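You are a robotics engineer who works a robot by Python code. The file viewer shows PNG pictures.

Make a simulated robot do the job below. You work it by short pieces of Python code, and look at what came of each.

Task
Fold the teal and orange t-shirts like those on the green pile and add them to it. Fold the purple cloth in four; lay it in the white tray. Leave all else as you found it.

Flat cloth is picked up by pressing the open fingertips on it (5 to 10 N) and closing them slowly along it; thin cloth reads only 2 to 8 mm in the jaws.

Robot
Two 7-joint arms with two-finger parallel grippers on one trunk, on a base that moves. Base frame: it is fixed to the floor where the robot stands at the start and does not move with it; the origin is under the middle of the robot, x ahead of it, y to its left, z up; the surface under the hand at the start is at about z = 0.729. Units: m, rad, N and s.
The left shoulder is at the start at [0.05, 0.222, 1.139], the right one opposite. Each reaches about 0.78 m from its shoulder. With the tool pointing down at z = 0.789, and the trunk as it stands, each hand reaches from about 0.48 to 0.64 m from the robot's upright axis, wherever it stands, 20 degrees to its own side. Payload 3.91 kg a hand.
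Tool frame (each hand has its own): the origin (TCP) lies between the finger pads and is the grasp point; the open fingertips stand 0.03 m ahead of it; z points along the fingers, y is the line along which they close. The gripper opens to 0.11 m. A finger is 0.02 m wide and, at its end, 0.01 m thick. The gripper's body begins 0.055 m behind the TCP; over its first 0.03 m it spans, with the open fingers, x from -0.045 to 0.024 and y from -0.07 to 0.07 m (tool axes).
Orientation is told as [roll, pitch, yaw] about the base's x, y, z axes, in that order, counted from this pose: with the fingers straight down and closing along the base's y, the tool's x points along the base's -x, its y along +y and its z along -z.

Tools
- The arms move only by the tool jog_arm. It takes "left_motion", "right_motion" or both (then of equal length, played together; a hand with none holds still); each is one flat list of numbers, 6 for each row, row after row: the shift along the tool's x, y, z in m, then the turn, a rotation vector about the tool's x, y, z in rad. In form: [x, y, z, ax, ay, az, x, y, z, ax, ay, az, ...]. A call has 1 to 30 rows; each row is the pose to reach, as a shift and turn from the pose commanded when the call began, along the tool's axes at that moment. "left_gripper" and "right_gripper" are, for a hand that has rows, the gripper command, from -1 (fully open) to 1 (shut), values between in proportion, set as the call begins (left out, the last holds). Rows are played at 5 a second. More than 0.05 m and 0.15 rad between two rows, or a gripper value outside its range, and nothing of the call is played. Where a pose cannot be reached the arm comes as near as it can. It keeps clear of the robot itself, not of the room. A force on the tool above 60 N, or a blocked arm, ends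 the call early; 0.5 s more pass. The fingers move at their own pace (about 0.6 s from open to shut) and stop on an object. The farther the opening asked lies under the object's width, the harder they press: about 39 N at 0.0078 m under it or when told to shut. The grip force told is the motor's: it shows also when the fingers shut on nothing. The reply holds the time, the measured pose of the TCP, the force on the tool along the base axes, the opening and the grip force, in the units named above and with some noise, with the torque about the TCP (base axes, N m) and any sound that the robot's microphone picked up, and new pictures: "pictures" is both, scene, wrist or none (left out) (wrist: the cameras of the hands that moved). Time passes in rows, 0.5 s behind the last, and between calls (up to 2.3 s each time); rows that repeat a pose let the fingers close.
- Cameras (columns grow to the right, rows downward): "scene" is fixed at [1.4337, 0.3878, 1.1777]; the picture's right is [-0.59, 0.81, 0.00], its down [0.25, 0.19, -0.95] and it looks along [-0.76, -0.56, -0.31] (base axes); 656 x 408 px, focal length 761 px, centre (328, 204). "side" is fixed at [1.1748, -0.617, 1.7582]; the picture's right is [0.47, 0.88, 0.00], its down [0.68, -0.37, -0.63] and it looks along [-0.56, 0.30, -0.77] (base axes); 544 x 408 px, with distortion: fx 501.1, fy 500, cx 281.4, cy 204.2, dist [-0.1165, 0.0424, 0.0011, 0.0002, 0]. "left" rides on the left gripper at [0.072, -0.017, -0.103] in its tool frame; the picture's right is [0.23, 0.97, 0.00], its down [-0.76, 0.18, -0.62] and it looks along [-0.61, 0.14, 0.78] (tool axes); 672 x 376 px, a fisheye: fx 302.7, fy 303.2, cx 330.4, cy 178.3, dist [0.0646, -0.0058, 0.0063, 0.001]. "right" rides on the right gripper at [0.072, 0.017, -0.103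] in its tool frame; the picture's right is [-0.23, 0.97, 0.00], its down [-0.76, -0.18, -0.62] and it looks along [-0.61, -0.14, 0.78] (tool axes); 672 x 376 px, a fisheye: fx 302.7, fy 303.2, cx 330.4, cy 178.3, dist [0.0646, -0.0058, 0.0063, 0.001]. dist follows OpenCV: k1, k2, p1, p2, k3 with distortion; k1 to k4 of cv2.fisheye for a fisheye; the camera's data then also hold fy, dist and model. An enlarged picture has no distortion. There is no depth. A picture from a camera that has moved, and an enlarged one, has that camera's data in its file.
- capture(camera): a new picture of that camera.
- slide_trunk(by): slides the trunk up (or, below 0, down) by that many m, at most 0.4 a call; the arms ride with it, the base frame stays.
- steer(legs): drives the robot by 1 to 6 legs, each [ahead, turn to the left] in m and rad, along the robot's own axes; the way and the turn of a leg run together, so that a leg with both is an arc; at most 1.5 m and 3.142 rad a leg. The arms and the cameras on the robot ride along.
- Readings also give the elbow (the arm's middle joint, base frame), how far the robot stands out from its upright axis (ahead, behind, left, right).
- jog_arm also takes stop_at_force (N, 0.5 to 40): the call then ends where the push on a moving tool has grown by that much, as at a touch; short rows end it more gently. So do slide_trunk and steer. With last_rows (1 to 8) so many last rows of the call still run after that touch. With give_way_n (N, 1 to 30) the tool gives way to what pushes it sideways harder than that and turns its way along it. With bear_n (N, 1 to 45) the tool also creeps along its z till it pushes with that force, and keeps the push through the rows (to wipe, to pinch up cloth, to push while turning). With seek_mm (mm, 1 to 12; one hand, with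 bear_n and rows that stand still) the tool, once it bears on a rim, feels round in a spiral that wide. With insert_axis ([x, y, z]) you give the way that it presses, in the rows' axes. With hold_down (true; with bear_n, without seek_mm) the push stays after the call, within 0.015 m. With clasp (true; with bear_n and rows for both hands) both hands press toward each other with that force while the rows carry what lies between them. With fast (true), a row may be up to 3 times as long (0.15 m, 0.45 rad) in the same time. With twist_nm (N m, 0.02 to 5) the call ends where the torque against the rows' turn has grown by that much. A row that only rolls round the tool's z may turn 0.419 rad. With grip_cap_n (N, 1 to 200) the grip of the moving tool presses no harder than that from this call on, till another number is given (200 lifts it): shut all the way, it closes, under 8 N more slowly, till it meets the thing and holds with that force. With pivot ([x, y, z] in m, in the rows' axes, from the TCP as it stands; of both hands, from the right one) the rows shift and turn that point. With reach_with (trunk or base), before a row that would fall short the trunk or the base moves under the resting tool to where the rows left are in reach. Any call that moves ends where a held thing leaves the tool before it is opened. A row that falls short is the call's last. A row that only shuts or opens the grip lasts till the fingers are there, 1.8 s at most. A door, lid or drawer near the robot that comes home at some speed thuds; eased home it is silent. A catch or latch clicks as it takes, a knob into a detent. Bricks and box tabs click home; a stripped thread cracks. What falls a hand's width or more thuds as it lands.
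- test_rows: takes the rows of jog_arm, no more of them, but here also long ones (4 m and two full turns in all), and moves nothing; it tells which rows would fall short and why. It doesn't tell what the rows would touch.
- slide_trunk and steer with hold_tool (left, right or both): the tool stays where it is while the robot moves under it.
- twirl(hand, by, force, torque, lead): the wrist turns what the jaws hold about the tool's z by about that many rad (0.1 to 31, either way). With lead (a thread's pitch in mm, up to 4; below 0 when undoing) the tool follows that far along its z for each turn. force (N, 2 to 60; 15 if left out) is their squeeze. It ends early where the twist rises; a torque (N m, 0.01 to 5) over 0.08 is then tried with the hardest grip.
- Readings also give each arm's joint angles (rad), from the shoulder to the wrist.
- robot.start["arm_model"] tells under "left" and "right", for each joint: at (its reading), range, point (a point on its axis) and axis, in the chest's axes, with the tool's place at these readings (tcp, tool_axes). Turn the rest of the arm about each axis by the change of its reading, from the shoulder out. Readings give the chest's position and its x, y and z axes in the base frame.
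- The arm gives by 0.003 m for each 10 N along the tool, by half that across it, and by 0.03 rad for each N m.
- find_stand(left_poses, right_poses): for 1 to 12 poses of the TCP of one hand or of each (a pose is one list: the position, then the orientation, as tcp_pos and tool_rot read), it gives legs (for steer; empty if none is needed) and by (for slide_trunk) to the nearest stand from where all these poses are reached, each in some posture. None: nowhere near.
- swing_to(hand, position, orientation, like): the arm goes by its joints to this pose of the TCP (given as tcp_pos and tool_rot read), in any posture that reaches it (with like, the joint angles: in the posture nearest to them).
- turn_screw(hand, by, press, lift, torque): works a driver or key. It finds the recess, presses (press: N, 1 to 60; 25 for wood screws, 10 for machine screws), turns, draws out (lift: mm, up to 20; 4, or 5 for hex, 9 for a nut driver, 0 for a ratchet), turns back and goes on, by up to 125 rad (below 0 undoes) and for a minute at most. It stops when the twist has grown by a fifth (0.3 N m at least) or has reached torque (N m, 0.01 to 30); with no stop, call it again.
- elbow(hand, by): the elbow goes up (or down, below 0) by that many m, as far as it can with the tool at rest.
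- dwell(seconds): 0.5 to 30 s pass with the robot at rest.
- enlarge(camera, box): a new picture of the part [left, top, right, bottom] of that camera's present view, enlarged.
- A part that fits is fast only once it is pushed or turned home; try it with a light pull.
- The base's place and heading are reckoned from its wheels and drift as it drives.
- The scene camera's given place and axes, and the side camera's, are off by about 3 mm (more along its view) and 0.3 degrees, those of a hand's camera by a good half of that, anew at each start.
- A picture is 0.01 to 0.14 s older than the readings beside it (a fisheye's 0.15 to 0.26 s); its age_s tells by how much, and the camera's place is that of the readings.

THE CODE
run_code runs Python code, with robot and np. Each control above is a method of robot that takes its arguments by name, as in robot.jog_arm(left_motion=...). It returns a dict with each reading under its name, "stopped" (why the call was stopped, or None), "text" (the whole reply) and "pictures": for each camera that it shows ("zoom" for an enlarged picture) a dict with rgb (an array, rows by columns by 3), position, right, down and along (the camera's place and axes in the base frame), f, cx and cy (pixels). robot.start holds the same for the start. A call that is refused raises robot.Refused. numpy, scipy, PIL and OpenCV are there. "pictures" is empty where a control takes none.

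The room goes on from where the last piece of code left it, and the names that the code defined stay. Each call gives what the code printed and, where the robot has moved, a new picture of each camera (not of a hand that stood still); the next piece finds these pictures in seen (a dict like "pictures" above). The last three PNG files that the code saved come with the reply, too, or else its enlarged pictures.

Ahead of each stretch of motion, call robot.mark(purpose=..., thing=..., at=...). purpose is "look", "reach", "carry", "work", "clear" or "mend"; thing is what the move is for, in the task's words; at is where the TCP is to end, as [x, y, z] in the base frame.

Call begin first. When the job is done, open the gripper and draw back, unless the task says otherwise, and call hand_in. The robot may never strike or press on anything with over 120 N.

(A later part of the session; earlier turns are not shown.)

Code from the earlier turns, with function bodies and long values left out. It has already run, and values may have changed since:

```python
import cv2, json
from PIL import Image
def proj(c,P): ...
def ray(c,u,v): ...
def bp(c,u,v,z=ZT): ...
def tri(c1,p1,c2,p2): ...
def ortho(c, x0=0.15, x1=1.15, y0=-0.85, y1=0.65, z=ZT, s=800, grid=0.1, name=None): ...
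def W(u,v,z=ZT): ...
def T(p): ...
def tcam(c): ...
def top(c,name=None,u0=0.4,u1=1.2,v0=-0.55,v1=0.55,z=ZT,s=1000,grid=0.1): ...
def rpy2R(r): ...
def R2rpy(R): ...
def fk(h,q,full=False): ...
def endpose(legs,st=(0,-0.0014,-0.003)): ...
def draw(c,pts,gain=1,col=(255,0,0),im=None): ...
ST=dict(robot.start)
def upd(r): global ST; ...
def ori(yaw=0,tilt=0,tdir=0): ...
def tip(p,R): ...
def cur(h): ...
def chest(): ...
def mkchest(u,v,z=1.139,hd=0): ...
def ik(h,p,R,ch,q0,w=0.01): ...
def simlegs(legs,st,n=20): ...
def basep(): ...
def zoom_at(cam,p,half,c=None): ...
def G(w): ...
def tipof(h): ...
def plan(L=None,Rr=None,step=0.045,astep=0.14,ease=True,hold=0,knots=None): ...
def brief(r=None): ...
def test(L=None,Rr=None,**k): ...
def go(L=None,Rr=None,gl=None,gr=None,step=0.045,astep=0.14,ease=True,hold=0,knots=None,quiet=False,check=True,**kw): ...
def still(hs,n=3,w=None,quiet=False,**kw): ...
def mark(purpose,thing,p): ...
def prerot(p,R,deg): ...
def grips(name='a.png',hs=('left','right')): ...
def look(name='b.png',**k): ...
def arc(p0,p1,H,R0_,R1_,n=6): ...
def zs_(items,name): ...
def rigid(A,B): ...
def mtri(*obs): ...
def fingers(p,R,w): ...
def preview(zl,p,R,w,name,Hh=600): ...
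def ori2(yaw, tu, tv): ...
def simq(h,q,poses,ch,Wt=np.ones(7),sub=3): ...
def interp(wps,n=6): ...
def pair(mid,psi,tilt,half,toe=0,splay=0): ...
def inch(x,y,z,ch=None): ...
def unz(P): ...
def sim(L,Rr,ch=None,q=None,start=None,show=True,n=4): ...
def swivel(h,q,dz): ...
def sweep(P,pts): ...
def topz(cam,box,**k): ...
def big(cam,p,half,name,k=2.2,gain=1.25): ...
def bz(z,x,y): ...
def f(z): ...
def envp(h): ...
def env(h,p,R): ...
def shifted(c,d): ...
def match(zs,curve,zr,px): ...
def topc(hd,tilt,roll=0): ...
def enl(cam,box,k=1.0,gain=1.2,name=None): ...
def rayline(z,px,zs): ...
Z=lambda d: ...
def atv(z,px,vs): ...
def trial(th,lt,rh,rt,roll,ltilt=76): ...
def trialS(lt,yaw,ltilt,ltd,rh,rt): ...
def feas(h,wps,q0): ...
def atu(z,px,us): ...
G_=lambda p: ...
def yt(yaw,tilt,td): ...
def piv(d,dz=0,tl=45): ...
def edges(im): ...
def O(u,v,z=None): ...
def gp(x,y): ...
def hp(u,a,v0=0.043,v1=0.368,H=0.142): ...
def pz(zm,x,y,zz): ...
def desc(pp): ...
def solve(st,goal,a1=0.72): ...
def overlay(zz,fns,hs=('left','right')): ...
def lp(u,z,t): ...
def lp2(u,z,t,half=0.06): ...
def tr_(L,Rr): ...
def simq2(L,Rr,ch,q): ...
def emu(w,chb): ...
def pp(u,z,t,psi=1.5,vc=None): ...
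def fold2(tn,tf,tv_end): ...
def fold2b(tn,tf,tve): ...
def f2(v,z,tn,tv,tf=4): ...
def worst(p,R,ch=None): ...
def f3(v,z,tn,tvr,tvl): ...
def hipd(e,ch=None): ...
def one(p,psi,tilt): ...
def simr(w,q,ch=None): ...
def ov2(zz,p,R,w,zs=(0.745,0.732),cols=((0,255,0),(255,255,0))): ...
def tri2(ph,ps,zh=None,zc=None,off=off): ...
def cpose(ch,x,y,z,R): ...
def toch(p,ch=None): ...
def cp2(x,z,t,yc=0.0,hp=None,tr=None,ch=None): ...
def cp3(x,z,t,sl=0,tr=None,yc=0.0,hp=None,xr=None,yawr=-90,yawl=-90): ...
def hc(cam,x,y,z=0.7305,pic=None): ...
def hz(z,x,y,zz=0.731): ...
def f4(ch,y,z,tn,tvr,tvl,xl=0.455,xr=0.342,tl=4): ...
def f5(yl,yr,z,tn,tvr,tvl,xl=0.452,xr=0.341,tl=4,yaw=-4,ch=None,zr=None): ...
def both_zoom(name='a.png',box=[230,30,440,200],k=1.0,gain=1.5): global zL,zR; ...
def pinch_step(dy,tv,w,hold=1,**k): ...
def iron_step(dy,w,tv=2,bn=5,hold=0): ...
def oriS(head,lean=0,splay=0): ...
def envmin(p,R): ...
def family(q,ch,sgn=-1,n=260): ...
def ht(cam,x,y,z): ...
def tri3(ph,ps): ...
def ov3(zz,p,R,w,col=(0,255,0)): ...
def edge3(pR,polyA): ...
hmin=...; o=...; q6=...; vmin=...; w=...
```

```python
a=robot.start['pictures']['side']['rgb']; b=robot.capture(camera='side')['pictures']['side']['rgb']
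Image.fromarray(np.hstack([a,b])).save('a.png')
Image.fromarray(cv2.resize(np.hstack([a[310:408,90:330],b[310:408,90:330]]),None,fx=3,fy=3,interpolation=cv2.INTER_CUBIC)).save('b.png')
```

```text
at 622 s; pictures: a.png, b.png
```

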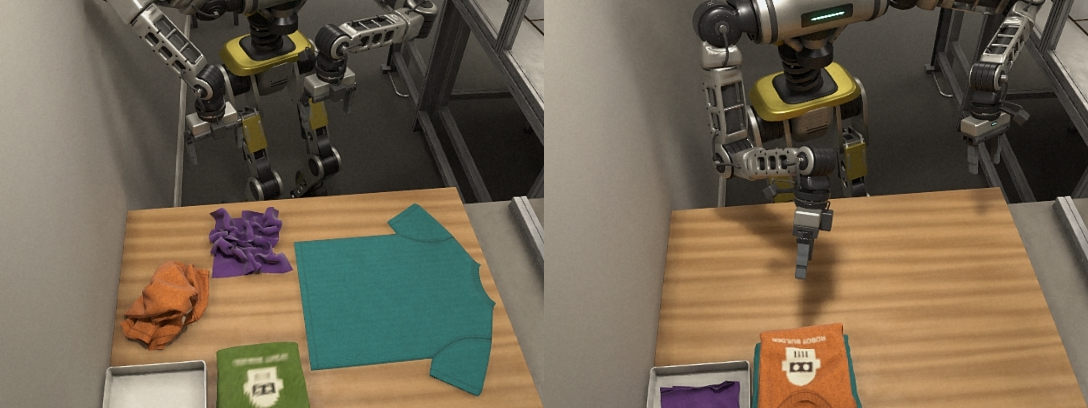

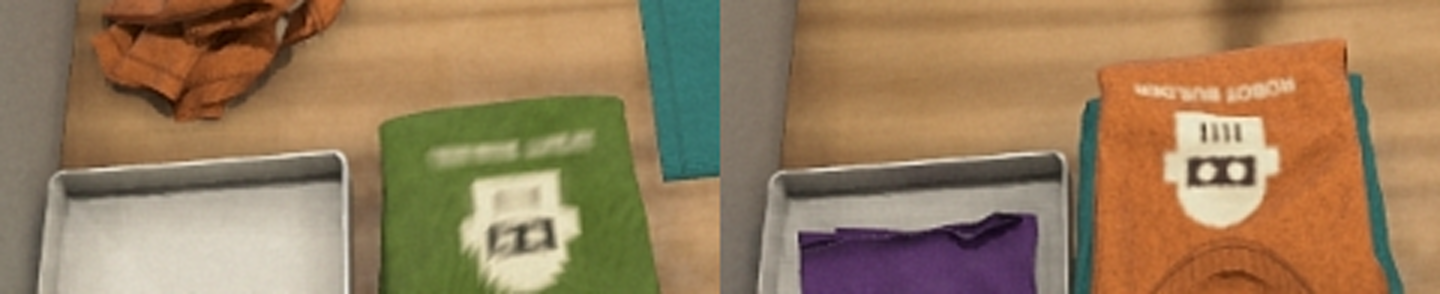

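Request:
hand_in()

```text
Handed in.
```

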